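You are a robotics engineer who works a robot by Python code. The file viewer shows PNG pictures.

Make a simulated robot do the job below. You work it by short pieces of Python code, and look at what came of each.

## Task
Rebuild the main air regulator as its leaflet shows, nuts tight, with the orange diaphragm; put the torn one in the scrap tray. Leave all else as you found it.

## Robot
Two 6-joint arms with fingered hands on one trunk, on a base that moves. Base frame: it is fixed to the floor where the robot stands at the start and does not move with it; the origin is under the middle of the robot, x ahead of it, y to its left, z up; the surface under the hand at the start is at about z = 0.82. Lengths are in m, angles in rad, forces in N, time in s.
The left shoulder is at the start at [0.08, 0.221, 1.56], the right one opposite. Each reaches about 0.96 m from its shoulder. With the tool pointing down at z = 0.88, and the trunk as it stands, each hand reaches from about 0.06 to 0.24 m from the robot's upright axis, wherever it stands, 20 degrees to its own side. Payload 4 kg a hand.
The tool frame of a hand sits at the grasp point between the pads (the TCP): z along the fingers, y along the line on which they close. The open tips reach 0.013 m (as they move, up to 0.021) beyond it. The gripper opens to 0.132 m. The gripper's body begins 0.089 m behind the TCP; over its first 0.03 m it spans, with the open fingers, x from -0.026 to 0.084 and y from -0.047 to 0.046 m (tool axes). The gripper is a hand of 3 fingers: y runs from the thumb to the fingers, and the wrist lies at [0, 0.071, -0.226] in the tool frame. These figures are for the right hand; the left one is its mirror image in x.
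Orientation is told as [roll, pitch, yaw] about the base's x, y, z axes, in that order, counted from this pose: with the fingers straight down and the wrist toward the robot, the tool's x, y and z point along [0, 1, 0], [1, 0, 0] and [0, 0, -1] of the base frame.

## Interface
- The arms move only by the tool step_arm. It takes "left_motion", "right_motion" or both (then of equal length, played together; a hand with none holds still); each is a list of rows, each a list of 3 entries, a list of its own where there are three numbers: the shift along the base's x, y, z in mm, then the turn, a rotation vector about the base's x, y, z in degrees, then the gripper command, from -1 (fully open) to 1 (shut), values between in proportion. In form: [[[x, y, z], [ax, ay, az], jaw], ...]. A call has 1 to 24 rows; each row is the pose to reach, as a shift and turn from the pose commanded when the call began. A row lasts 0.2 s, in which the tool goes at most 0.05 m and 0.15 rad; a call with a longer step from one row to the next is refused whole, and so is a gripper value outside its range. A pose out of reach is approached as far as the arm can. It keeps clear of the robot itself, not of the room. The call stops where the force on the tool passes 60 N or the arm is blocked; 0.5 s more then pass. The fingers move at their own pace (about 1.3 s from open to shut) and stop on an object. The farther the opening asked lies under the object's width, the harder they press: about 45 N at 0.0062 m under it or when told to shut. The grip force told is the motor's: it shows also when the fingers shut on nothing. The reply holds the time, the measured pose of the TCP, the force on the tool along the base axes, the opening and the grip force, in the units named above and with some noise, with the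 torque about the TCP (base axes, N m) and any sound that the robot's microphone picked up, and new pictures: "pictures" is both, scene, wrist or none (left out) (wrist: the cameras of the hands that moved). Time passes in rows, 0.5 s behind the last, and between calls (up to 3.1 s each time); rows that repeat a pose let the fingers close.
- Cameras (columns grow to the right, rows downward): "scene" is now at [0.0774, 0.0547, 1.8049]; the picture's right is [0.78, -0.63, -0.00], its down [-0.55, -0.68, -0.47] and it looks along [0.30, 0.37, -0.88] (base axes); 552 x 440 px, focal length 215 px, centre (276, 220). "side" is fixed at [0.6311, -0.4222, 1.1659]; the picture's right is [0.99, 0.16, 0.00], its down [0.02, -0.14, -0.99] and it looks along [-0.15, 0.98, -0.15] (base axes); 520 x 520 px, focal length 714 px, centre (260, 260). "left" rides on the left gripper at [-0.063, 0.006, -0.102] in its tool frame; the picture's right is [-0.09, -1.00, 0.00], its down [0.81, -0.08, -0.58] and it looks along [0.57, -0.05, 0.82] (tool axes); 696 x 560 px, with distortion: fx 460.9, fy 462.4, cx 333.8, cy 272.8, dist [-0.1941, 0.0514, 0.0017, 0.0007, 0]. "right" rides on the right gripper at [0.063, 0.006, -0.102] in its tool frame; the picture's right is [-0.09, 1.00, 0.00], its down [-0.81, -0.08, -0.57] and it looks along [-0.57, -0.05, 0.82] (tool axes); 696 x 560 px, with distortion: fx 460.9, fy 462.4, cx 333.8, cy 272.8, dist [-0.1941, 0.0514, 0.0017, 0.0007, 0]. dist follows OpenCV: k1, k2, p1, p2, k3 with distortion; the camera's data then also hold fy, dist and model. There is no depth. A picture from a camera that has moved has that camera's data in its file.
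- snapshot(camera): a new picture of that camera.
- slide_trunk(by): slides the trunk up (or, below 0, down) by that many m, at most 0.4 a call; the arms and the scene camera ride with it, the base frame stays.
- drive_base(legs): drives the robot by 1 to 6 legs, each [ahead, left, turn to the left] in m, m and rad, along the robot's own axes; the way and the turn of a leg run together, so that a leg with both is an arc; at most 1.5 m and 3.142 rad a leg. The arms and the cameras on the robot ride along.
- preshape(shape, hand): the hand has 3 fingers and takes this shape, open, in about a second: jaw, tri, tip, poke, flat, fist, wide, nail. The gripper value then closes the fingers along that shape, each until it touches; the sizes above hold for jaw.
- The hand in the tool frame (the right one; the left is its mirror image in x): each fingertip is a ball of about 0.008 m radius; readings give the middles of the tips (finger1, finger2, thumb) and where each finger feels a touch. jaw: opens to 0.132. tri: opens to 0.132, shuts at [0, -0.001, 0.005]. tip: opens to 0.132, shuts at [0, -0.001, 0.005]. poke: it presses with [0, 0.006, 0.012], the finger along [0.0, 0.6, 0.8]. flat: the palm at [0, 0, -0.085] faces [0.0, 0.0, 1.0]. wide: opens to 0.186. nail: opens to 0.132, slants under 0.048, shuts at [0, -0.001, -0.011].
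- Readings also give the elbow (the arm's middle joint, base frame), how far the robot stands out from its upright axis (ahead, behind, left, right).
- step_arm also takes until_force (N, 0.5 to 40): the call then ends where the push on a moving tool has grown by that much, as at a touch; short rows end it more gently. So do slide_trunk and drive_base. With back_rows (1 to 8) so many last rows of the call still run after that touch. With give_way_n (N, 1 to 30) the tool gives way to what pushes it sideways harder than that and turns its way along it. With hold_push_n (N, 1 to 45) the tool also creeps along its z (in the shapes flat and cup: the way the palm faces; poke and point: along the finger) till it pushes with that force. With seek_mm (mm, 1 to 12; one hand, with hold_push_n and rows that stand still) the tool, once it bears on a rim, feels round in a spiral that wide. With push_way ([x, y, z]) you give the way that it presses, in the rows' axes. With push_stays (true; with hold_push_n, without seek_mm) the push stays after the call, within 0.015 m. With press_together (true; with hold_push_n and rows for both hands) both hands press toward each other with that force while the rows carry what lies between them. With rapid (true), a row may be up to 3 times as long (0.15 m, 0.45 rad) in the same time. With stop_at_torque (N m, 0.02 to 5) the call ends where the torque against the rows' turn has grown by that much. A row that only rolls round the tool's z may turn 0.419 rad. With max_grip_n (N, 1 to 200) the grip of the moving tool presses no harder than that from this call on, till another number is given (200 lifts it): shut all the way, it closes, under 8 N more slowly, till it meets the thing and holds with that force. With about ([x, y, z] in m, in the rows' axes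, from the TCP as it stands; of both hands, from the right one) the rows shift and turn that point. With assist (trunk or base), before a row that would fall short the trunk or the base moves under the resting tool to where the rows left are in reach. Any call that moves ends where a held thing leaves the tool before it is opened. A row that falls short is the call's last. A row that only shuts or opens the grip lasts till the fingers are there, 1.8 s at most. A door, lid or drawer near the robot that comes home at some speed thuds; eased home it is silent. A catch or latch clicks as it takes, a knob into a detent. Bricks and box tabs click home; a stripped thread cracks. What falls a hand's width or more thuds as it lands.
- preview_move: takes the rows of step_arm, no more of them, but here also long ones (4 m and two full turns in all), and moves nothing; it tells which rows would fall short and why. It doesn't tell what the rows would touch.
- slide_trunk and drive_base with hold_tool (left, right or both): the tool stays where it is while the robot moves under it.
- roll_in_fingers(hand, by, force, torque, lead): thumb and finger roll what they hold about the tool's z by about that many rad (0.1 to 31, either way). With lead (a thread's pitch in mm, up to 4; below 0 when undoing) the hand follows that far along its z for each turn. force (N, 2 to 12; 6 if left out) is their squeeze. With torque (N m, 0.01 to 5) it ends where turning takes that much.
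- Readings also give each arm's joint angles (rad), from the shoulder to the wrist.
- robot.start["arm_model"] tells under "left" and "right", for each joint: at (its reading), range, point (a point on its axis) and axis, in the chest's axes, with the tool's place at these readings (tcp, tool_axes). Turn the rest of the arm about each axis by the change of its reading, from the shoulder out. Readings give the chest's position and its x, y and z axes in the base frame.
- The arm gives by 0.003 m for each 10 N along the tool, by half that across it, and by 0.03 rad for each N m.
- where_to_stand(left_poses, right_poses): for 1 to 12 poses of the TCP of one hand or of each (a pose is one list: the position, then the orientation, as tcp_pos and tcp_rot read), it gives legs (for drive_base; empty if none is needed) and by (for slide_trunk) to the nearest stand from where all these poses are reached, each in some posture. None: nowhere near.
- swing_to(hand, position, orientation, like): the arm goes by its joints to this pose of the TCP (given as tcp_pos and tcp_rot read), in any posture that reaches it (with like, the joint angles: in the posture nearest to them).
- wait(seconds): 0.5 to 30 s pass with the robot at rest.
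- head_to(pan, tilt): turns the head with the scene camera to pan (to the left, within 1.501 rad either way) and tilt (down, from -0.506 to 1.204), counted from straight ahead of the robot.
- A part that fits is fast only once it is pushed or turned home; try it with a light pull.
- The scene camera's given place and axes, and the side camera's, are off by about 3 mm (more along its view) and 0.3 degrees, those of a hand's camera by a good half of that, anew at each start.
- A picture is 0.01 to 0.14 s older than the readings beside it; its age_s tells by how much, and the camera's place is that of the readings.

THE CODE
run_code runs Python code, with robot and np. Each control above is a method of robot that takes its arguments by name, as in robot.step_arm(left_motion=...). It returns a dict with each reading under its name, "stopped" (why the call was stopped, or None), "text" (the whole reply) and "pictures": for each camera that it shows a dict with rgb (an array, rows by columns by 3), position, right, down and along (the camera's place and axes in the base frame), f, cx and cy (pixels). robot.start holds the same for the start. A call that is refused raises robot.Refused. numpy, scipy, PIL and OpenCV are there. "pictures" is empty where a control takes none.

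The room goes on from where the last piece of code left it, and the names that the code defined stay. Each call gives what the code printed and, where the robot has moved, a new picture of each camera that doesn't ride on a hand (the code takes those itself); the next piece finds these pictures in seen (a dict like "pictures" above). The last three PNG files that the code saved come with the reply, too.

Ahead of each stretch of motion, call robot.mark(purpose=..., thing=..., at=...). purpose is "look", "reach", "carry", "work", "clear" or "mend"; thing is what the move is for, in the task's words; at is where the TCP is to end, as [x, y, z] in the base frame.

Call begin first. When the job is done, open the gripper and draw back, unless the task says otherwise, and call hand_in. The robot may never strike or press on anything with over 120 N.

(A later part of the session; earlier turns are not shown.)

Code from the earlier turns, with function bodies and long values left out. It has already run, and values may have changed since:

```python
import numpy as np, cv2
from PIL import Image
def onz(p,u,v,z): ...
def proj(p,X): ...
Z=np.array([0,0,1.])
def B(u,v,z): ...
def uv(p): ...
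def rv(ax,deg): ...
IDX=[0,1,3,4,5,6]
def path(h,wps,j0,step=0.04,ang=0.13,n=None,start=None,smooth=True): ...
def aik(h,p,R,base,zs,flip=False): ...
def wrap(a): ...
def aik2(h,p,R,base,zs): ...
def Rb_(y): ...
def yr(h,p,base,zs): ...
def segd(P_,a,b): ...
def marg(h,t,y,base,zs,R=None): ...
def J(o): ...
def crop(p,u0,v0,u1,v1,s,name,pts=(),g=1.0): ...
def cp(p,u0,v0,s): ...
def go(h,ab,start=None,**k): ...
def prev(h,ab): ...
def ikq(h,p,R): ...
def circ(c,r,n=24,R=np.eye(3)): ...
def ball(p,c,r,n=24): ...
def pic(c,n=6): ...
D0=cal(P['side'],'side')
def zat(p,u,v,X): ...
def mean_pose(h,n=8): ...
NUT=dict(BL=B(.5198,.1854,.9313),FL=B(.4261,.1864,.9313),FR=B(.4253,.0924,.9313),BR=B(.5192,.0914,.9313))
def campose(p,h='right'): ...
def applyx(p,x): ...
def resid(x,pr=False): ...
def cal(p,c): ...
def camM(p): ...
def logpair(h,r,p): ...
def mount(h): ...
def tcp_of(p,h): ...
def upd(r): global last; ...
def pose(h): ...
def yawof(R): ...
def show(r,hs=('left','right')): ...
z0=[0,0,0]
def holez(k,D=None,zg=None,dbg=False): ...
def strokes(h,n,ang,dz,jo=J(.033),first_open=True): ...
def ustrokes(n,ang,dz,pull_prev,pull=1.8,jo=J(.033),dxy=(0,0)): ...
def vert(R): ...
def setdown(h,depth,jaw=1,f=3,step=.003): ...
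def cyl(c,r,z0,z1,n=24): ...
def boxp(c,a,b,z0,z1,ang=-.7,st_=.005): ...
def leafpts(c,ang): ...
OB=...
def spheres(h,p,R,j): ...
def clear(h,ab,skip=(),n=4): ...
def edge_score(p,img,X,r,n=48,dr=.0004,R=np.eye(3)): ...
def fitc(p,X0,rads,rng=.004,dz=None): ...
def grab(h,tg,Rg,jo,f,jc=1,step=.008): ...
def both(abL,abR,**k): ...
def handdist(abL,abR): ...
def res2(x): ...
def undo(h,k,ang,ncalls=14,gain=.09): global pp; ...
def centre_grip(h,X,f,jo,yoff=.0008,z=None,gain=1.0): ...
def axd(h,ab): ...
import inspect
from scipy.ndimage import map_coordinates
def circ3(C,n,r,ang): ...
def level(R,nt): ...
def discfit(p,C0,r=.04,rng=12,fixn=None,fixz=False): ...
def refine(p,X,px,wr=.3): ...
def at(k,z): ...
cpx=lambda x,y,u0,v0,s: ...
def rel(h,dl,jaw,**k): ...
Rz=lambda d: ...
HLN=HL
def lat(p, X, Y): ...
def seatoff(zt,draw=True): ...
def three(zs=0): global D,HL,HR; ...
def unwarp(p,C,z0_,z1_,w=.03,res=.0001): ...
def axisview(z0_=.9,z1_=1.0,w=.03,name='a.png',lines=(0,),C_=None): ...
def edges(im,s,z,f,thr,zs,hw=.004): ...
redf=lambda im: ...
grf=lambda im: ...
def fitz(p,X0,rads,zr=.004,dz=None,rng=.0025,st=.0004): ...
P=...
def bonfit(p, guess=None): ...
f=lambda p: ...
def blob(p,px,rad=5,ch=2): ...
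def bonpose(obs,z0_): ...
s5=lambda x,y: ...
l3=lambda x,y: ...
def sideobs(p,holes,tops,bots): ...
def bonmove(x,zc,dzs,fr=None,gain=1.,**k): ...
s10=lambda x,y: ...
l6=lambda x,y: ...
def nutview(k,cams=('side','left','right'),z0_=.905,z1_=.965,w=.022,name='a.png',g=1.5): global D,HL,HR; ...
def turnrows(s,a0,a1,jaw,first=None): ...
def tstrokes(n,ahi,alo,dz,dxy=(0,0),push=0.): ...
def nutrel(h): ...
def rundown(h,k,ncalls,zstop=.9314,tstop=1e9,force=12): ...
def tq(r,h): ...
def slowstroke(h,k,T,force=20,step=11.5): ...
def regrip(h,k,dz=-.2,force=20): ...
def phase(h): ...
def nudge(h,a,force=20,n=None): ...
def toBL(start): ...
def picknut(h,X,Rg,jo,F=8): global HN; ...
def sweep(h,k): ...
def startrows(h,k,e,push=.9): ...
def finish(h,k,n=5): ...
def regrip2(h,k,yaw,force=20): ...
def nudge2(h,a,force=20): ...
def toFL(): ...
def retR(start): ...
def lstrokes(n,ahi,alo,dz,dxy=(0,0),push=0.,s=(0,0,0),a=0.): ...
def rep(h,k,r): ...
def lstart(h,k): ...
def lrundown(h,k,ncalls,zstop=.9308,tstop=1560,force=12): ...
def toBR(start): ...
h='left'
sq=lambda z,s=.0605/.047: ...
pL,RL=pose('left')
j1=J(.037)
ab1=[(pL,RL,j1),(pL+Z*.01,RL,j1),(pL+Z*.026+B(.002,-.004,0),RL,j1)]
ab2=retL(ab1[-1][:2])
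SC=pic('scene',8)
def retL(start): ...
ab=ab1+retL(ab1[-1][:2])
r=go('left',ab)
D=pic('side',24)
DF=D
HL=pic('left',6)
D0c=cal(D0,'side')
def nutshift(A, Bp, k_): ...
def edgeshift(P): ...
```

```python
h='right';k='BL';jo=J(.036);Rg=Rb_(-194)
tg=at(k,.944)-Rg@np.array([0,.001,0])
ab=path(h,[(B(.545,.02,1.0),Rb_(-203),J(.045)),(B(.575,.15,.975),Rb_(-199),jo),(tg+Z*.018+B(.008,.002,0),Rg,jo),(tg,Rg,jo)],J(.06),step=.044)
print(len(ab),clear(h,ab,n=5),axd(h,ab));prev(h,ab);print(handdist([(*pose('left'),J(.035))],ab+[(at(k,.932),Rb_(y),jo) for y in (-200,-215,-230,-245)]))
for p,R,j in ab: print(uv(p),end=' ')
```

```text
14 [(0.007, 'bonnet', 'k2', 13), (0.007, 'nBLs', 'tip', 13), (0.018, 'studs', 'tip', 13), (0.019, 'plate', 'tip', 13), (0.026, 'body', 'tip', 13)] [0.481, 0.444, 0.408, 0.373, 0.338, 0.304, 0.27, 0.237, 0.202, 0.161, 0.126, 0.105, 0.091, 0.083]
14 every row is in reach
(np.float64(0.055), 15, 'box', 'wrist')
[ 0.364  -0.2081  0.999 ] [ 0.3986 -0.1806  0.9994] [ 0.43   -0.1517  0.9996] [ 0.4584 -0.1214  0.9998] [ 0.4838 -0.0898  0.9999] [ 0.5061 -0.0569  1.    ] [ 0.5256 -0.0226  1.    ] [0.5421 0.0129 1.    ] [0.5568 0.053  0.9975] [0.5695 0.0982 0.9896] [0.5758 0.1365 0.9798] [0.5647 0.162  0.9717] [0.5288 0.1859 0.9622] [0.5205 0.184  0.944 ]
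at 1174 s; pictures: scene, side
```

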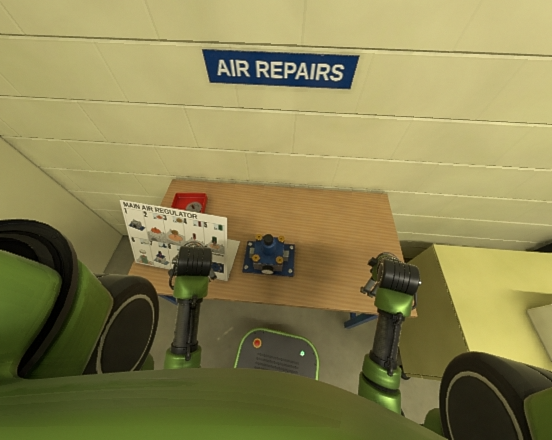

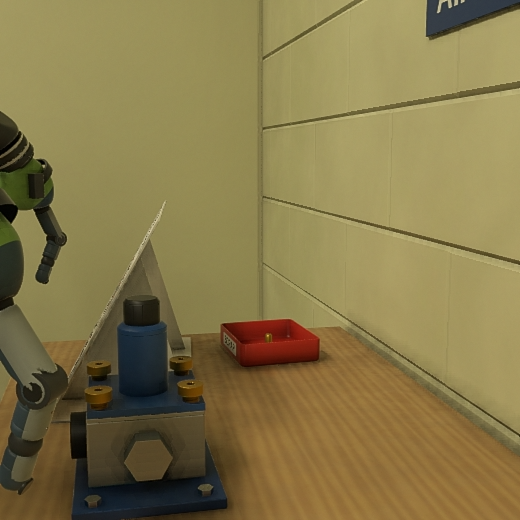

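```python
Rg=Rb_(-196);tg=at(k,.951)-Rg@np.array([0,.001,0])
ab=path(h,[(B(.545,.02,1.0),Rb_(-203),J(.045)),(B(.575,.14,.978),Rb_(-199),jo),(tg+Z*.012+B(.022,.002,0),Rg,jo)],J(.06),step=.044)
ab+=[(tg+Z*.008+B(.009,.001,0),Rg,jo),(tg+Z*.004+B(.002,0,0),Rg,jo),(tg,Rg,jo)]
print(len(ab),clear(h,ab,n=3));assert prev(h,ab)
robot.mark(purpose='reach',thing='nut (back left)',at=at(k,.931).tolist())
r=go(h,ab);show(r,[h])
HR=pic(h,6);X,sc=fitz(HR,at(k,.9306),[.0135,.0043],rng=.004,zr=.003,st=.0005);p0,R_=pose(h);print(uv(X),sc,R_.T@(X-p0))
Image.fromarray(f(HR)).save('a.png')
```

```text
17 [(0.008, 'bonnet', 'k2', 16), (0.012, 'nBLs', 'tip', 16), (0.023, 'studs', 'tip', 16)]
17 every row is in reach
t 1178.6 stopped: None
right uvz [0.5219 0.187  0.9505] tilt [-0.16 -0.12] yaw -196.2 F [-0.8 -0.2  0.4] T [0.01, -0.02, -0.01] gap 0.0369 gf 0.0 q [-0.85  0.43  1.32 -0.59 -1.37 -2.13]
[0.5206 0.184  0.9331] 13.372734049676886 [0.0031 0.0004 0.0174]
at 1179 s; pictures: scene, side, a.png
```

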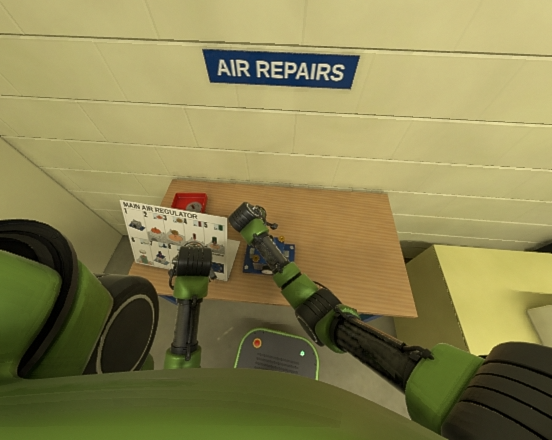

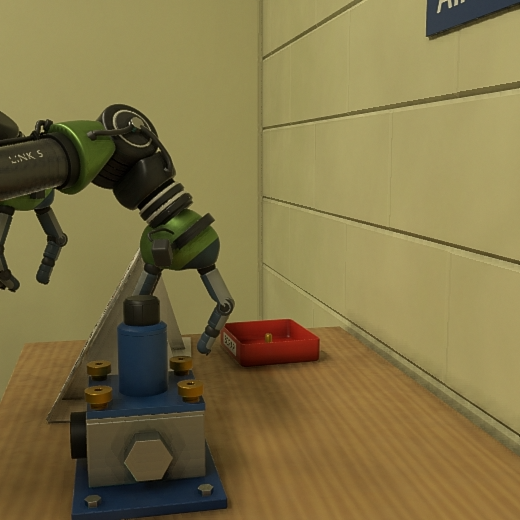

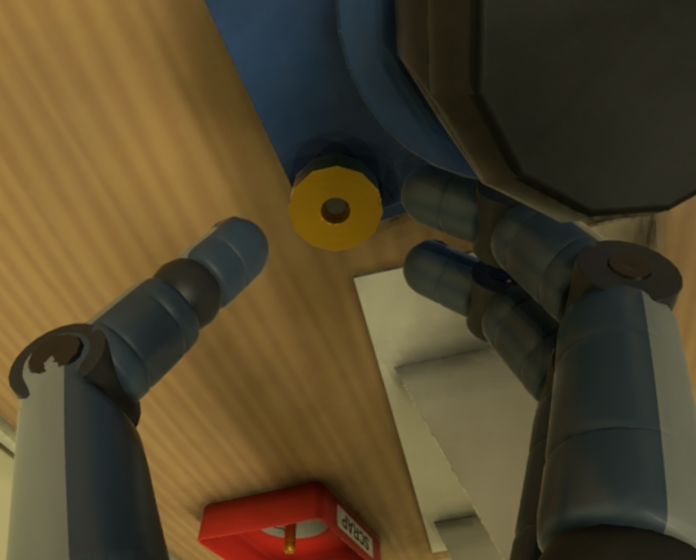

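```python
t=X-.0008*R_[:,1];t[2]=X[2]+.001
d=(t-p0)*1000
r=upd(robot.step_arm(right_motion=[[(d*[1,1,.4]).round(2).tolist(),z0,J(.035)],[(d*[1,1,.8]).round(2).tolist(),z0,J(.033)],[d.round(2).tolist(),z0,J(.033)]]));show(r,[h])
e,R,sc=nutrel(h);print(e,sc)
s=(R@np.array([e[0]-.0003,e[1]-.0008,e[2]-.0003])*1000).round(2).tolist();print(s)
assert sc>9 and max(map(abs,s))<3.5
r=upd(robot.step_arm(right_motion=[[s,z0,J(.033)],[s,z0,1]],max_grip_n=28));show(r,[h])
ph0=phase(h);print(ph0[:2],nutrel(h)[0])
robot.mark(purpose='work',thing='nut (back left)',at=at(k,.931).tolist())
for i in range(5):
    r=nudge2(h,-7,force=28)
    if r['stopped'] or r[h+'_torque'][2]>=.33: break
```

```text
t 1179.6 stopped: None
right uvz [0.52   0.1825 0.9352] tilt [-0.1  -0.23] yaw -196.2 F [-0.3  0.1 -0.5] T [0.01, 0.02, -0.01] gap 0.032 gf 0.2 q [-0.84  0.42  1.3  -0.59 -1.33 -2.11]
[-0.0012  0.0002  0.003 ] 13.920192400017019
[0.5, 1.55, -2.7]
t 1181.7 stopped: None
right uvz [0.5211 0.1836 0.9314] tilt [-0.18 -0.03] yaw -196.1 F [ 1.2 -1.   0.5] T [0.02, 0.04, 0.09] gap 0.0192 gf 27.8 q [-0.84  0.42  1.28 -0.59 -1.32 -2.11]
   right_touch : [[0.0078, 0.0127, 0.0041], [-0.0087, 0.0116, 0.0047], [0.0006, -0.0122, 0.003]]
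(np.float64(29.0), np.float64(21.9)) [-0.0002  0.0017 -0.0005]
t 1182.6 yaw -202.7 T [0.03, 0.08, 0.06] F [0.8, -4.5, -0.9] None [('right_mean force', [0.3, -3.62, 0.2])] [[0.0071, 0.0122, 0.0045], [-0.0103, 0.0136, 0.0049], [-0.0015, -0.012, 0.0028]]
t 1183.5 yaw -209.6 T [0.07, 0.11, 0.12] F [-2.0, -7.1, 0.1] None [('right_mean force', [-2.1, -7.13, -0.15])] [[0.0073, 0.0112, 0.0042], [-0.0096, 0.0134, 0.0044], [-0.002, -0.0109, 0.0034]]
t 1184.4 yaw -216.2 T [0.0, 0.11, 0.2] F [-5.4, -8.2, 2.0] None [('right_mean force', [-4.69, -8.93, 1.09])] [[0.0074, 0.0101, 0.0039], [-0.0102, 0.0135, 0.0046], [-0.0011, -0.0111, 0.0028]]
t 1185.5 yaw -223.5 T [0.0, 0.05, 0.27] F [-4.9, -8.0, -0.6] None [('right_mean force', [-5.1, -8.87, 0.03])] [[0.0078, 0.009, 0.0048], [-0.0115, 0.0132, 0.0051], [-0.0007, -0.0111, 0.0038]]
t 1186.3 yaw -230.4 T [0.03, 0.04, 0.34] F [-5.6, -8.8, 0.5] None [('right_mean force', [-5.37, -9.91, -0.64])] [[0.0081, 0.0078, 0.0039], [-0.0097, 0.0142, 0.0051], [-0.0006, -0.0103, 0.0025]]
at 1186 s; pictures: scene, side
```

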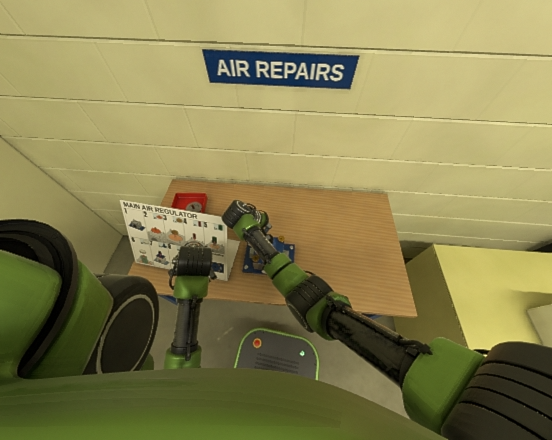

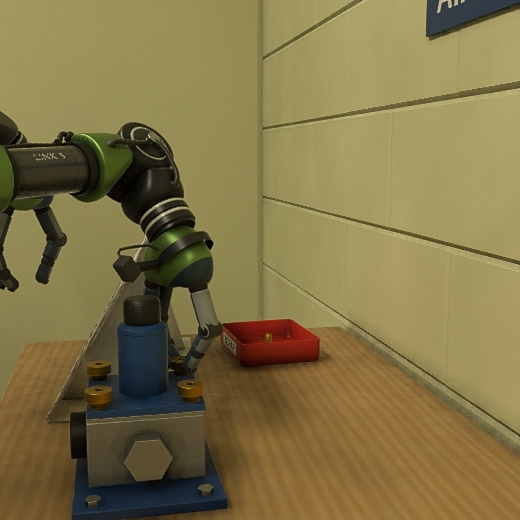

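```python
pR,RR=pose('right');j1=J(.037)
ab1=[(pR,RR,j1),(pR+Z*.01,RR,j1),(pR+Z*.026+B(.005,.002,0),RR,j1)]
WAITR=B(.34,-.25,1.02)
ab=ab1+path('right',[(B(.575,.165,.975),Rb_(-224),j1),(B(.555,.03,1.005),Rb_(-212),J(.07)),(WAITR,Rb_(-205),J(.11))],j1,start=ab1[-1][:2],step=.044)
print(len(ab),clear('right',ab[3:]));assert prev('right',ab)
robot.mark(purpose='clear',thing='nut (back left)',at=WAITR.tolist())
r=go('right',ab);show(r,['right'])
DF2=pic('side',24)
for k_ in NUT: print(k_,nutshift(DF2,D0c,k_)[0],nutshift(DF2,DF,k_)[0])
Image.fromarray(np.vstack([crop(p,70,345,220,425,8,None,g=1.4) for p in (DF2,D0)])).save('a.png')
```

```text
19 [(0.019, 'nBLs', 'tip', 0), (0.024, 'studs', 'tip', 0), (0.03, 'bonnet', 'k2', 3), (0.038, 'plate', 'tip', 0)]
19 every row is in reach
t 1193.5 stopped: None
right uvz [ 0.3445 -0.2493  1.0208] tilt [0.09 0.18] yaw -205.7 F [ 0.4  0.5 -0.2] T [-0.01, -0.01, 0.02] gap 0.1115 gf 0.1 q [ 0.18 -0.31  2.4  -0.09 -1.4  -3.01]
BL [np.float64(0.13), np.float64(-0.12), np.float64(0.02)] [np.float64(-0.08), np.float64(-0.1), np.float64(-0.01)]
FL [np.float64(0.02), np.float64(0.01), np.float64(2.11)] [np.float64(0.01), np.float64(0.0), np.float64(-0.0)]
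FR [np.float64(-0.02), np.float64(-0.01), np.float64(0.06)] [np.float64(0.04), np.float64(-0.0), np.float64(0.05)]
BR [np.float64(0.04), np.float64(-0.0), np.float64(0.03)] [np.float64(-0.03), np.float64(-0.01), np.float64(0.12)]
at 1194 s; pictures: scene, side, a.png
```

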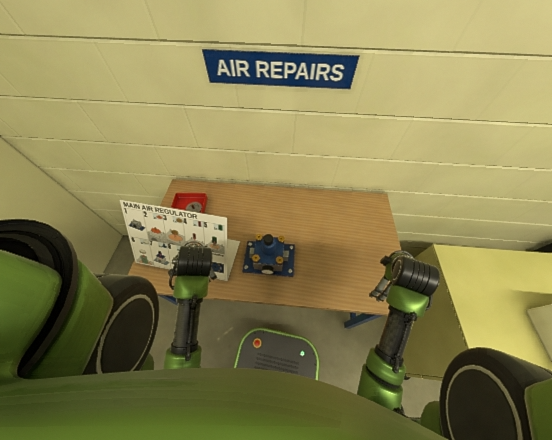

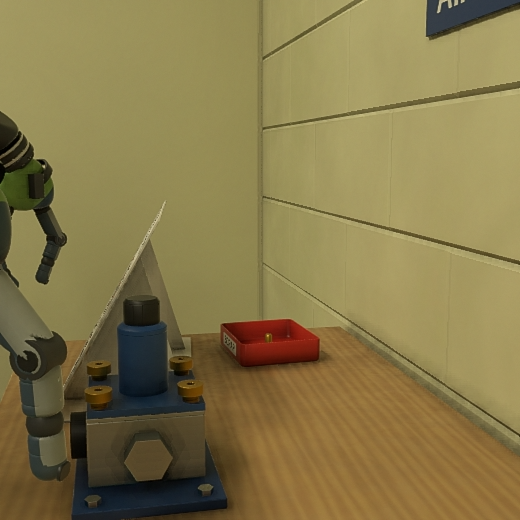

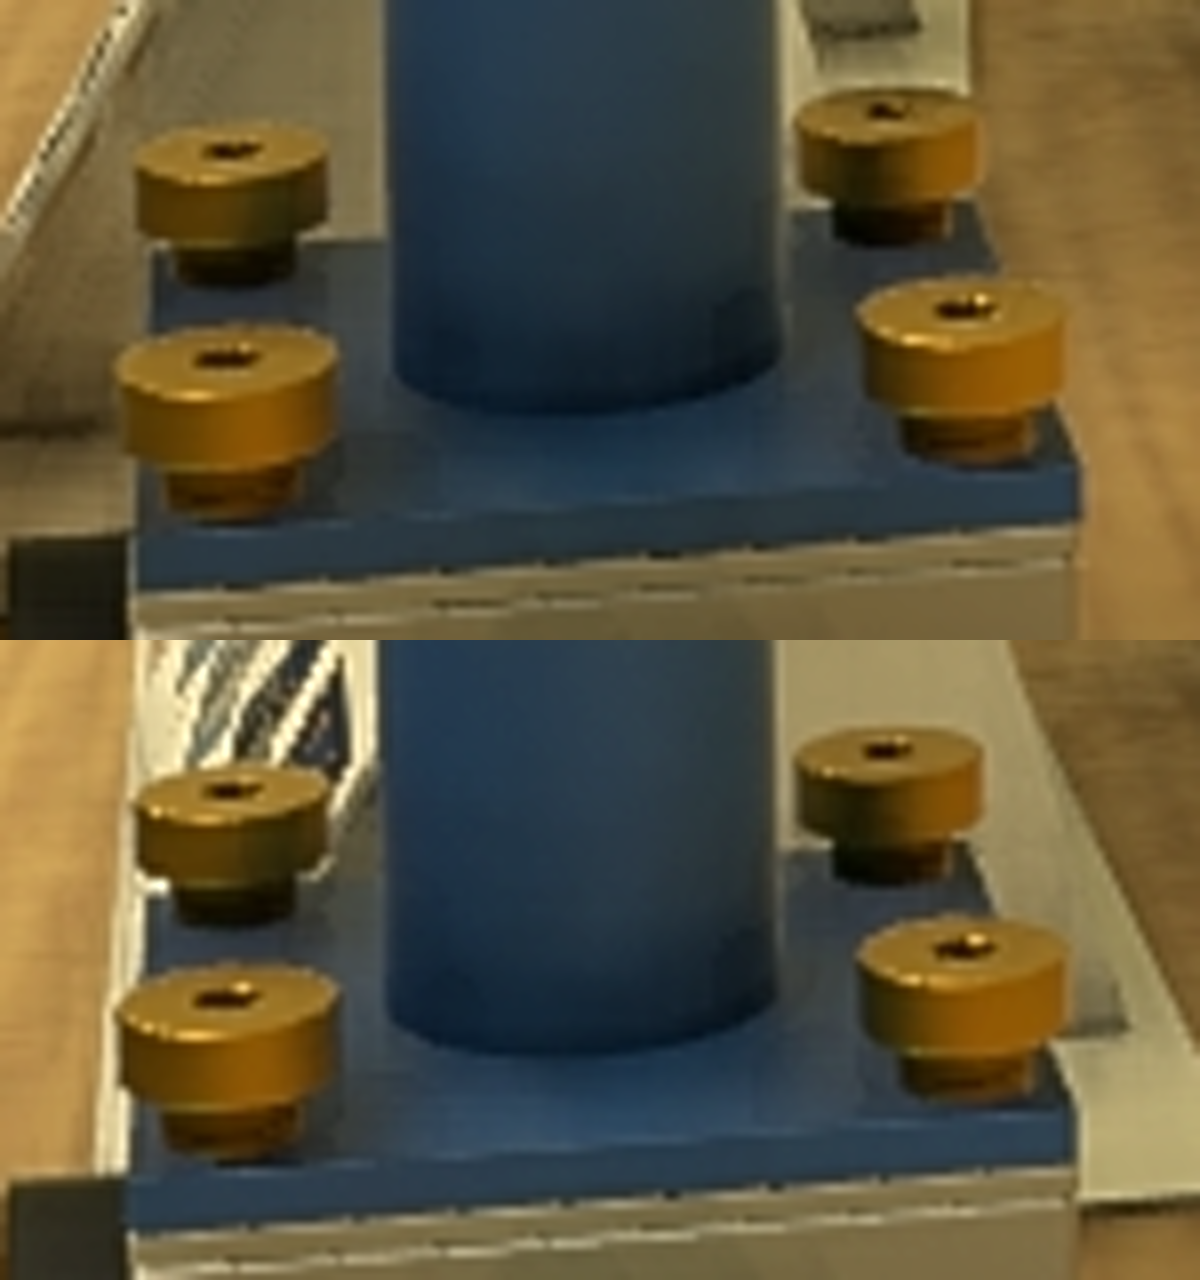

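```python
h='left';k='FL';jo=J(.036);Rg=Rb_(-122);tg=at(k,.951)-Rg@np.array([0,.001,0])
ab=path(h,[(B(.375,.235,.975),Rb_(-128),jo),(tg+Z*.008+B(-.012,.012,0),Rg,jo)],J(.035),step=.04)+[(tg+Z*.004+B(-.003,.003,0),Rg,jo),(tg,Rg,jo)]
print(len(ab),clear(h,ab,n=3));assert prev(h,ab) and clear(h,ab)[0][0]>.008
robot.mark(purpose='reach',thing='nut (front left)',at=at(k,.931).tolist())
r=go(h,ab);show(r,[h])
HL=pic(h,6);X,sc=fitz(HL,at(k,.9306),[.0135,.0043],rng=.004,zr=.003,st=.0005);p0,R_=pose(h);print(uv(X),sc,R_.T@(X-p0))
assert sc>9
t=X-.0008*R_[:,1];t[2]=X[2]+.001;d=(t-p0)*1000
r=upd(robot.step_arm(left_motion=[[(d*[1,1,.4]).round(2).tolist(),z0,J(.035)],[(d*[1,1,.8]).round(2).tolist(),z0,J(.033)],[d.round(2).tolist(),z0,J(.033)]]));show(r,[h])
e,R,sc=nutrel(h);print(e,sc)
s=(R@np.array([e[0],e[1]-.0008,e[2]-.0003])*1000).round(2).tolist();print(s)
assert sc>9 and max(map(abs,s))<3.5
r=upd(robot.step_arm(left_motion=[[s,z0,J(.033)],[s,z0,1]],max_grip_n=28));show(r,[h])
ph0=phase(h);print(ph0[:2],nutrel(h)[0])
robot.mark(purpose='work',thing='nut (front left)',at=at(k,.931).tolist())
for i in range(5):
    r,ph=nudge(h,-7,force=28)
    if r['stopped'] or r[h+'_torque'][2]>=.33: break
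Image.fromarray(np.hstack([crop(q[2],240,140,430,320,4,None,g=1.3) for q in (ph0,ph)])).save('a.png')
```

```text
8 [(0.012, 'nFLs', 'tip', 7), (0.018, 'bonnet', 'tip', 7), (0.023, 'studs', 'tip', 7)]
8 every row is in reach
t 1196.0 stopped: None
left uvz [0.4265 0.1884 0.9495] tilt [-0.14  0.09] yaw -122.2 F [ 1.  -0.1  0.1] T [-0.01, -0.03, 0.01] gap 0.0364 gf 0.1 q [-0.4  -0.13  2.03 -0.72 -1.8  -1.82]
[0.4258 0.1862 0.9316] 14.27078950965642 [0.0006 0.0022 0.0179]
t 1197.1 stopped: None
left uvz [0.4261 0.1863 0.9332] tilt [-0.28  0.19] yaw -122.3 F [ 0.8  0.3 -0.2] T [-0.01, -0.02, 0.04] gap 0.0327 gf 0.0 q [-0.4  -0.14  1.98 -0.71 -1.76 -1.78]
[-0.0004  0.001   0.001 ] 14.748238835496373
[-0.4, -0.13, -0.7]
t 1198.4 stopped: None
left uvz [0.4276 0.1871 0.9331] tilt [-0.31 -0.14] yaw -122.4 F [1.5 0.7 0.5] T [-0.09, 0.02, -0.12] gap 0.0201 gf 27.9 q [-0.4  -0.14  1.98 -0.71 -1.76 -1.78]
   left_touch : [[-0.0066, 0.0126, 0.0034], [0.0085, 0.0121, 0.0041], [-0.0017, -0.0122, 0.0038]]
(np.float64(1.0), np.float64(25.0)) [-0.0002  0.0017  0.0005]
t 1199.4 yaw -128.9 phase (np.float64(0.5), np.float64(21.5)) T [-0.05, 0.03, 0.11] F [2.3, 2.6, -0.2] None [('left_mean force', [2.63, 2.4, -0.21])]
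t 1200.3 yaw -135.6 phase (np.float64(1.0), np.float64(18.9)) T [-0.01, -0.03, 0.28] F [3.1, 2.0, -0.2] None [('left_mean force', [3.78, 1.89, -0.13])]
t 1201.3 yaw -142.6 phase (np.float64(27.0), np.float64(18.6)) T [0.0, -0.02, 0.32] F [5.1, 0.4, 1.0] None [('left_mean force', [4.54, 0.41, 0.15])]
t 1202.3 yaw -149.4 phase (np.float64(23.5), np.float64(17.5)) T [-0.01, 0.0, 0.41] F [5.3, -1.0, -0.6] None [('left_mean force', [6.73, -1.32, 0.07])]
at 1202 s; pictures: scene, side, a.png
```

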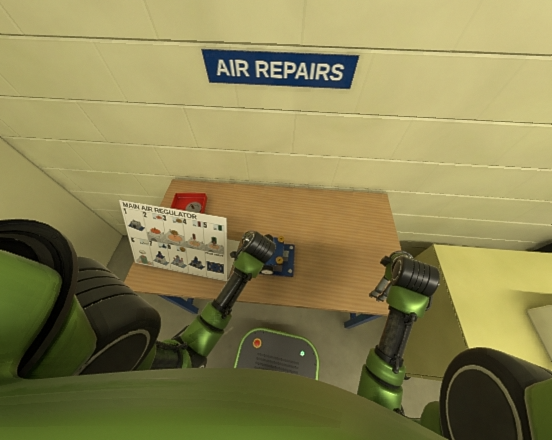

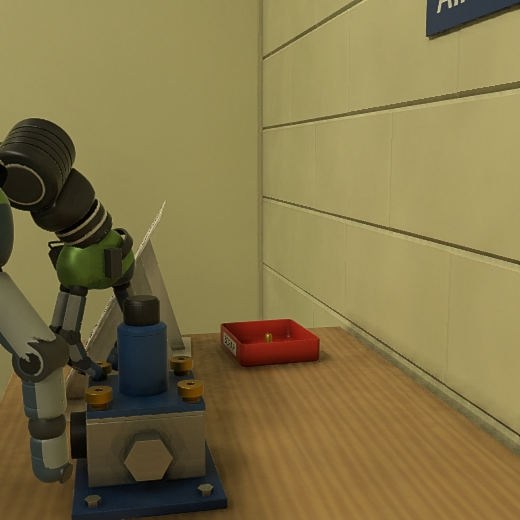

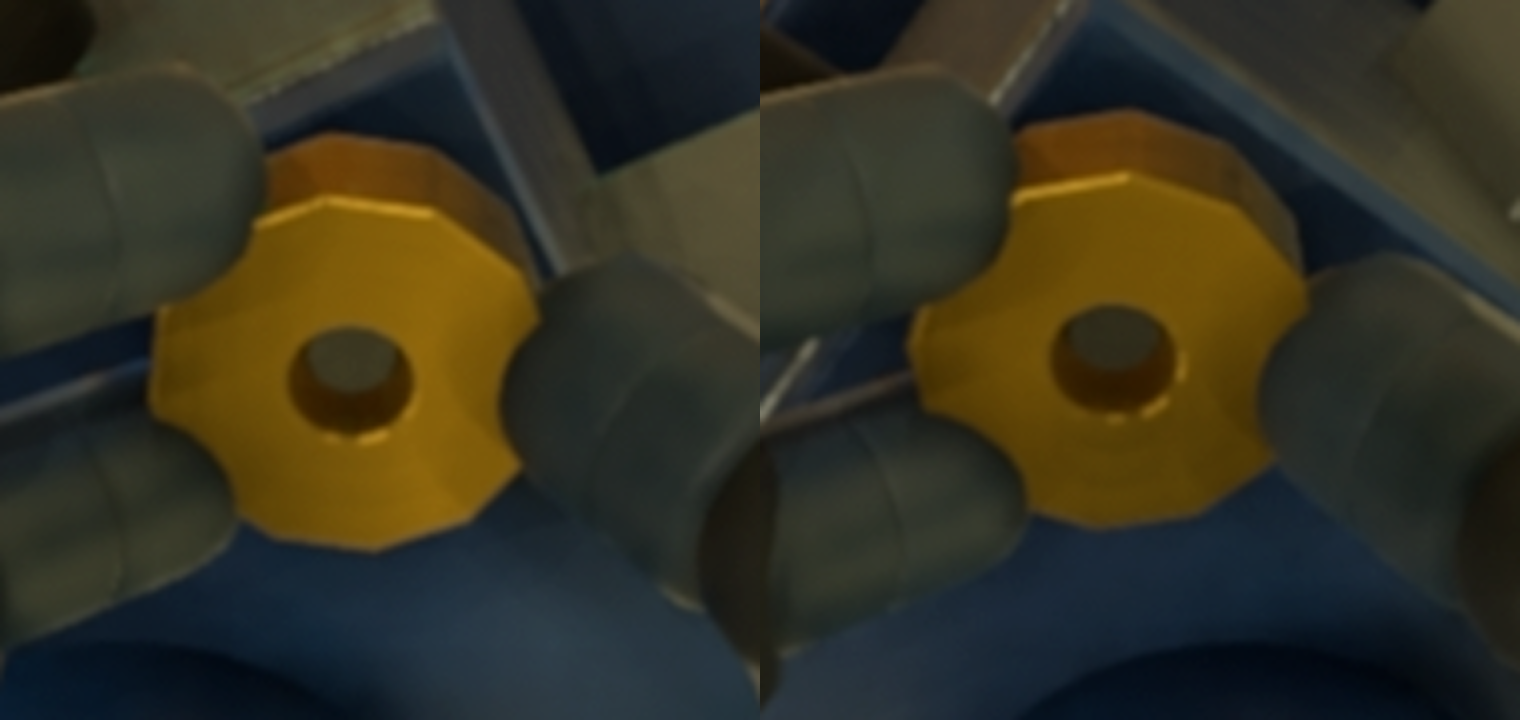

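```python
SC=pic('scene',10);S0=cal(P['scene'],'scene') if isinstance(P,dict) else None
def cs(x,y): return cpx(x,y,100,180,8)
for nm,px,z in (('frontR',(1019,808),.822),('frontL',(281,662),.822),('backR',(1120,490),.822),('topR',(1012,302),1.085),('topL',(152,158),1.085)): print(nm,uv(onz(SC,*cs(*px),z)))
print('hand cam frontR',uv(onz(HLN,303,134,.822)))
for pp_ in (B(.33,.335,.845),B(.39,.312,.845),B(.33,.33,.92)):
    print(uv(pp_),[ (y,np.round(ikq('left',pp_,Rb_(y))[IDX],2).tolist()) for y in (-97,-110)])
print(type(P), [ (n_,globals()[n_]['rgb'].shape) for n_ in ('S2','S3')], robot.start['pictures'].keys())
S0=robot.start['pictures']['scene'];Image.fromarray(cv2.resize(S0['rgb'],None,fx=2.5,fy=2.5,interpolation=cv2.INTER_CUBIC)).save('a.png')
```

```text
frontR [0.3589 0.3111 0.822 ]
frontL [0.4073 0.7361 0.822 ]
backR [0.5493 0.2896 0.822 ]
topR [0.5089 0.2933 1.085 ]
topL [0.5575 0.7152 1.085 ]
hand cam frontR [0.3561 0.3063 0.822 ]
[0.33  0.335 0.845] [(-97, [0.02, -0.43, 1.96, -0.7, -1.52, -1.56]), (-110, [0.03, -0.47, 1.98, -0.69, -1.36, -1.73])]
[0.39  0.312 0.845] [(-97, [-0.04, -0.26, 1.83, -0.69, -1.6, -1.54]), (-110, [-0.04, -0.31, 1.87, -0.69, -1.44, -1.71])]
[0.33 0.33 0.92] [(-97, [-0.0, -0.44, 2.18, -0.7, -1.7, -1.68]), (-110, [0.01, -0.48, 2.21, -0.67, -1.54, -1.85])]
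<class 'tuple'> [('S2', (440, 552, 3)), ('S3', (440, 552, 3))] dict_keys(['scene', 'right', 'left', 'side'])
at 1202 s; pictures: a.png
```

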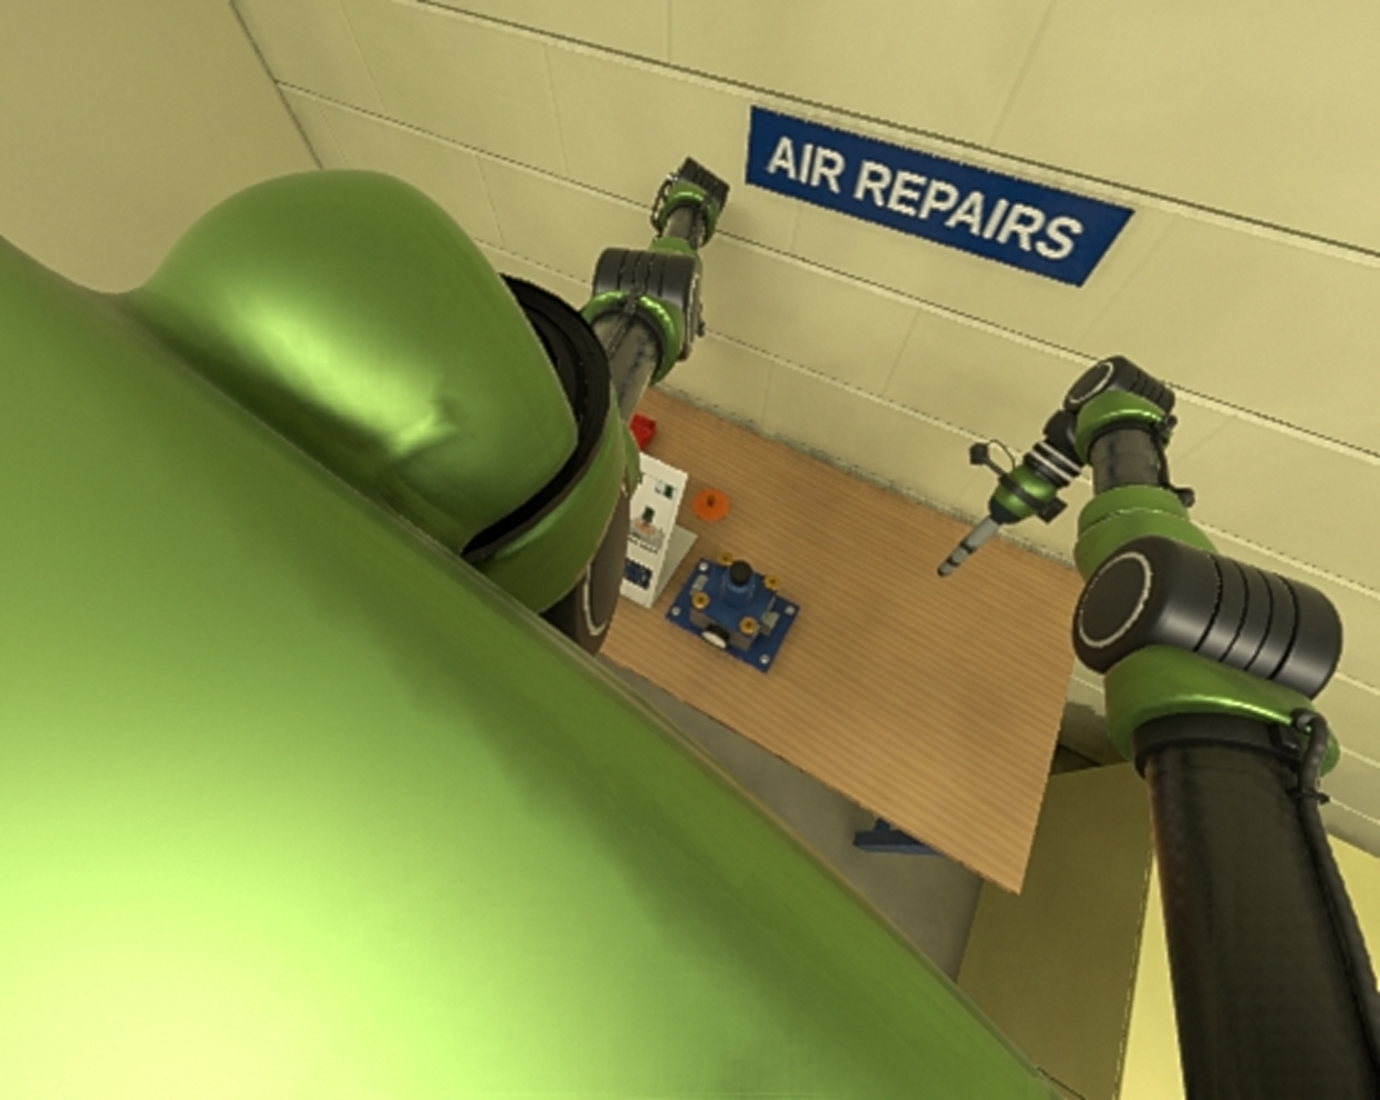

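```python
for nm,px,z in (('frontR',(651,608),.822),('backR',(697,535),.822),('topR',(687,475),1.085)): print('start',nm,uv(onz(S0,*cpx(*px,0,0,2.5),z)))
pL,RL=pose('left');j1=J(.037);Rg=Rb_(-100)
ab1=[(pL,RL,j1),(pL+Z*.01,RL,j1),(pL+Z*.026+B(-.004,.003,0),RL,j1)]
PP=B(.336,.343,.846)
def toStand(start): return path('left',[(B(.378,.235,.96),Rb_(-132),J(.025)),(B(.338,.32,.905),Rb_(-106),J(.004)),(PP,Rg,1)],j1,start=start,step=.035)
ab2=toStand(ab1[-1][:2]);print(len(ab2),clear('left',ab1,n=2),clear('left',ab2),axd('left',ab2));ok=prev('left',ab1+ab2)
for p,R,j in ab2: print(uv(p),end=' ')
if ok and clear('left',ab2)[0][0]>.007:
    robot.mark(purpose='clear',thing='nut (front left)',at=ab1[-1][0].tolist())
    r=go('left',ab1);show(r,['left'])
    H=pic('left',6);crop(H,230,60,470,260,4,'c.png')
    robot.mark(purpose='mend',thing='leaflet stand',at=(PP+B(.058,-.028,0)).tolist())
    r=go('left',toStand(None),max_grip_n=8);show(r,['left']);print(r['left_fingertips'])
    HL=pic('left',6);Image.fromarray(f(HL)).save('a.png')
```

```text
start frontR [0.4032 0.2875 0.822 ]
start backR [0.5918 0.2888 0.822 ]
start topR [0.5496 0.2868 1.085 ]
10 [(0.005, 'nFLs', 'tip', 0), (0.006, 'plate', 'tip', 0)] [(0.014, 'leaf', 'tip', 9), (0.017, 'nFLs', 'tip', 0), (0.028, 'studs', 'tip', 0), (0.035, 'plate', 'tip', 0)] [0.174, 0.177, 0.178, 0.176, 0.169, 0.159, 0.145, 0.131, 0.114, 0.104]
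13 every row is in reach
[0.4144 0.1953 0.9588] [0.3968 0.2125 0.9598] [0.3814 0.2304 0.96  ] [0.3681 0.25   0.9573] [0.3558 0.2728 0.9466] [0.3457 0.2954 0.9306] [0.3392 0.3145 0.9119] [0.3366 0.3281 0.8909] [0.3355 0.3388 0.8621] [0.336 0.343 0.846] t 1205.5 stopped: None
left uvz [0.4211 0.1909 0.9599] tilt [-0.01  0.08] yaw -150.1 F [-0.1 -0.3 -0.5] T [-0.01, 0.02, 0.01] gap 0.0366 gf 0.2 q [-0.37 -0.23  2.14 -0.58 -1.51 -2.21]
t 1208.1 stopped: None
left uvz [0.3368 0.3414 0.845 ] tilt [-0.11 -0.19] yaw -100.0 F [ 0.1 -0.4  0.4] T [0.01, 0.01, 0.01] gap 0.0001 gf 8.2 q [ 0.04 -0.43  1.96 -0.69 -1.48 -1.62]
[[-0.0116, 0.0038, 0.0037], [0.0118, 0.0027, 0.0052], [-0.0002, -0.0039, 0.0035]]
at 1208 s; pictures: scene, side, c.png, a.png
```

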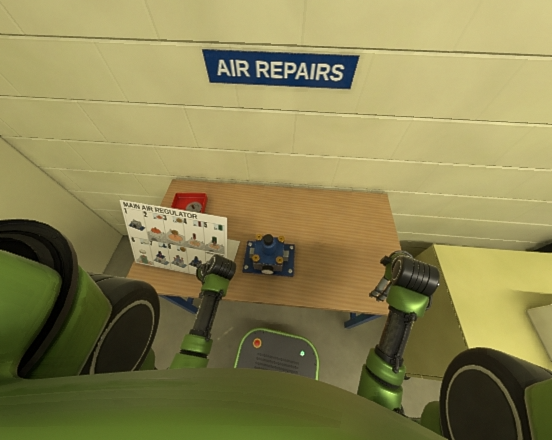

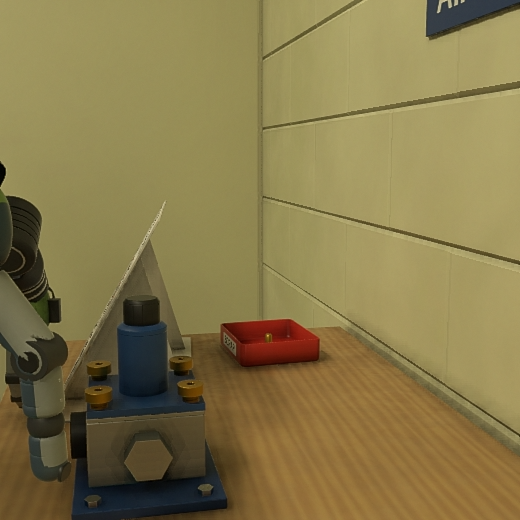

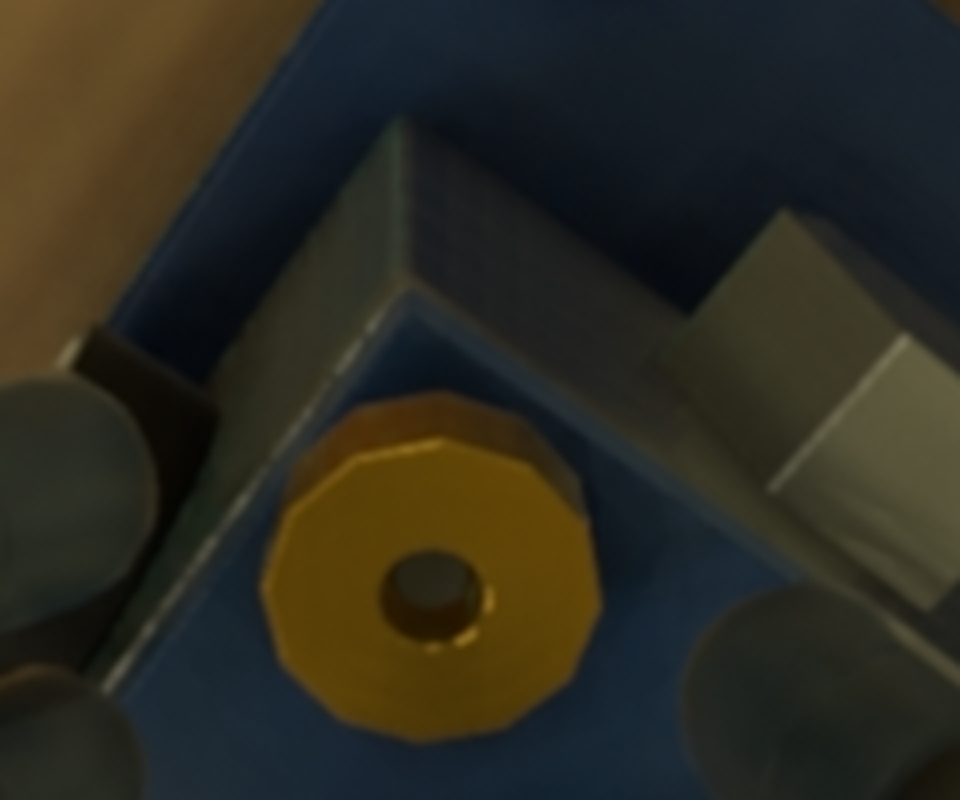

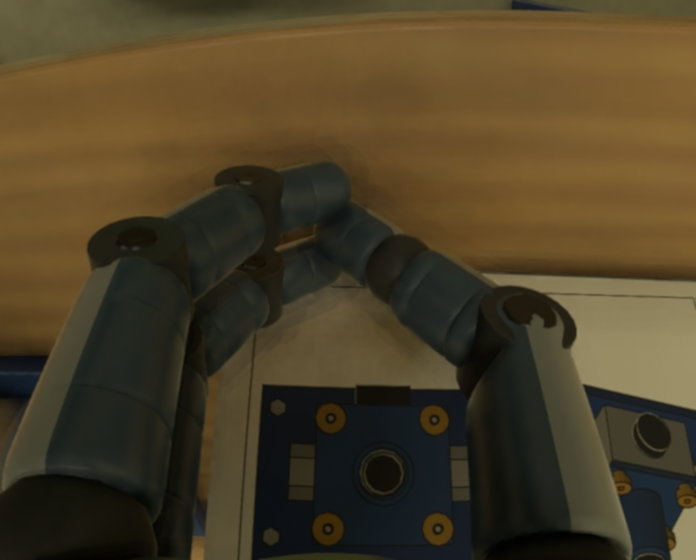

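```python
dl=[(.005,0,0),(.010,0,0)]+[(.011+.033*t,-.0165*t,0) for t in np.linspace(0,1,9)[1:]]
r=rel('left',dl,1,until_force=12);show(r,['left'])
SC=pic('scene',10);crop(SC,100,180,260,300,8,'a.png',[np.array([B(.404,.287,.822),B(.591,.286,.822),B(.55,.287,1.085),B(.601,.698,.822)])])
D=pic('side',6);Image.fromarray(np.hstack([crop(p,0,170,260,440,3,None) for p in (D,D0)])).save('b.png')
```

```text
t 1210.6 stopped: None
left uvz [0.3812 0.3246 0.8447] tilt [-0.07 -0.21] yaw -100.1 F [-0.6  0.8  1.6] T [0.02, 0.03, 0.01] gap 0.0001 gf 8.8 q [-0.01 -0.31  1.88 -0.69 -1.54 -1.6 ]
at 1213 s; pictures: scene, side, a.png, b.png
```

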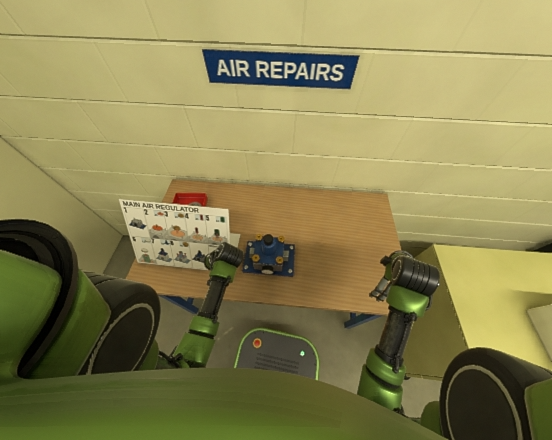

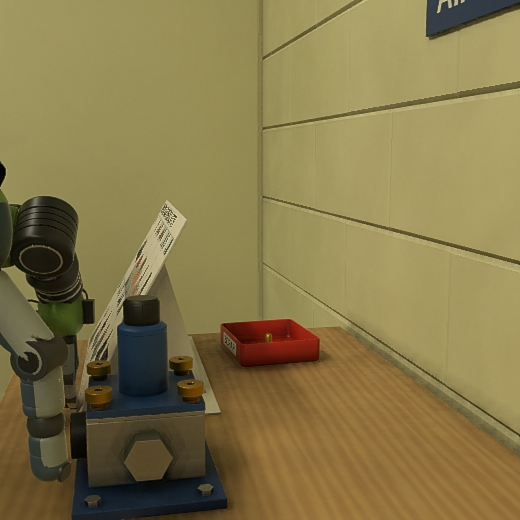

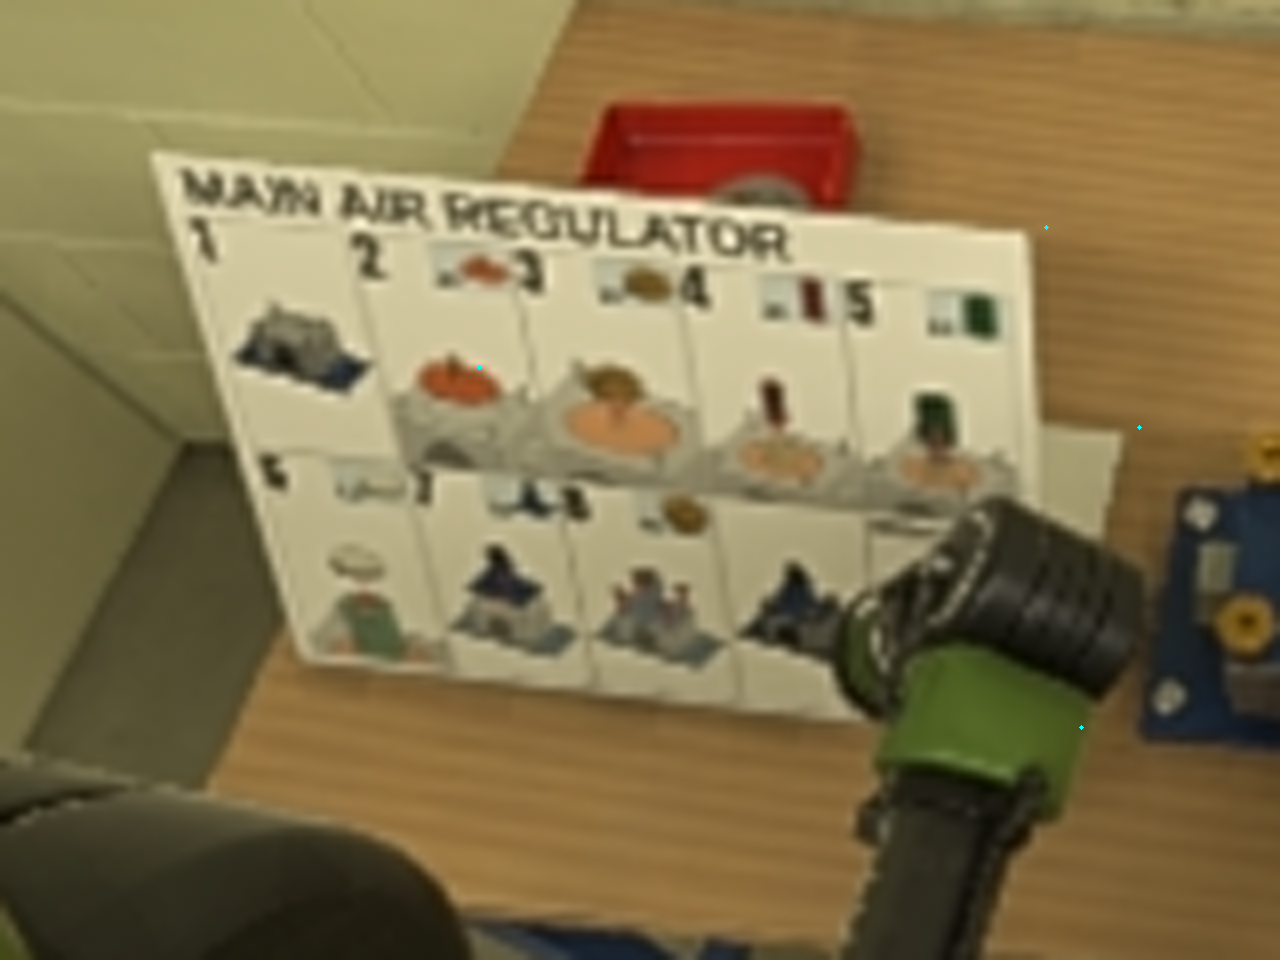

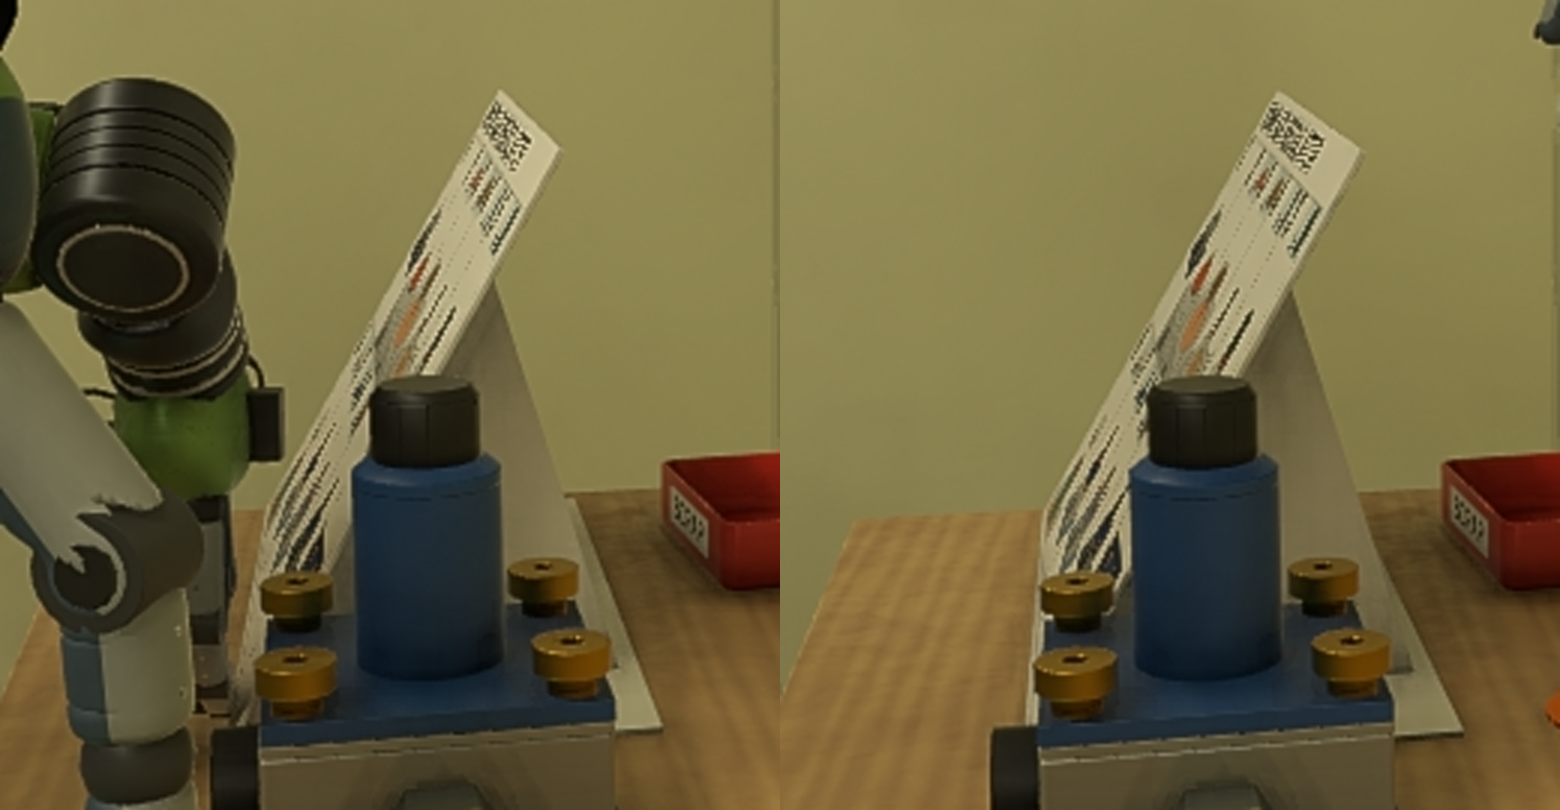

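```python
r=rel('left',[(.003,-.002,0),(.006,-.004,0),(.009,-.006,0)],1,until_force=12);show(r,['left'])
pL,RL=pose('left');END=B(.33,.315,1.03)
ab=path('left',[(pL+B(-.022,.002,.008),RL,J(.01)),(B(.338,.318,.93),Rb_(-112),J(.05)),(END,Rb_(-128),J(.10))],1,step=.04)
OB['leaf']=leafpts(B(.499,.495,0),-1.)
print(len(ab),clear('left',ab));assert prev('left',ab)
robot.mark(purpose='clear',thing='leaflet stand',at=END.tolist())
r=go('left',ab);show(r)
SC=pic('scene',10);crop(SC,100,170,420,330,4,'a.png',[np.array([B(.404,.287,.822),B(.591,.286,.822),B(.55,.287,1.085)])])
D=pic('side',10);Image.fromarray(np.hstack([crop(p,40,170,330,520,3,None) for p in (D,D0)])).save('b.png')
HL=pic('left',6);Image.fromarray(f(HL)).save('c.png')
```

```text
t 1216.2 stopped: None
left uvz [0.3904 0.3189 0.8449] tilt [-0.1  -0.33] yaw -100.0 F [-1.7 -0.6  0.6] T [-0.02, -0.02, 0.02] gap 0.0001 gf 7.5 q [-0.02 -0.28  1.85 -0.69 -1.55 -1.59]
7 [(0.021, 'leaf', 'tip', 0), (0.043, 'body', 'k2', 0), (0.073, 'plate', 'k1', 0), (0.077, 'nFLs', 'k1', 0)]
7 every row is in reach
t 1218.6 stopped: None
left uvz [0.3297 0.3153 1.0283] tilt [0.16 0.15] yaw -128.0 F [-0.5  0.4 -0.6] T [-0.04, 0.01, 0.03] gap 0.1 gf 0.1 q [-0.05 -0.48  2.53 -0.61 -1.66 -2.24]
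right uvz [ 0.3453 -0.2497  1.0208] tilt [-0.    0.23] yaw -205.8 F [-0.1  0.1  0.4] T [-0.01, 0.02, 0.0] gap 0.1115 gf 0.0 q [ 0.18 -0.31  2.4  -0.09 -1.39 -3.01]
at 1219 s; pictures: scene, side, a.png, b.png, c.png
```

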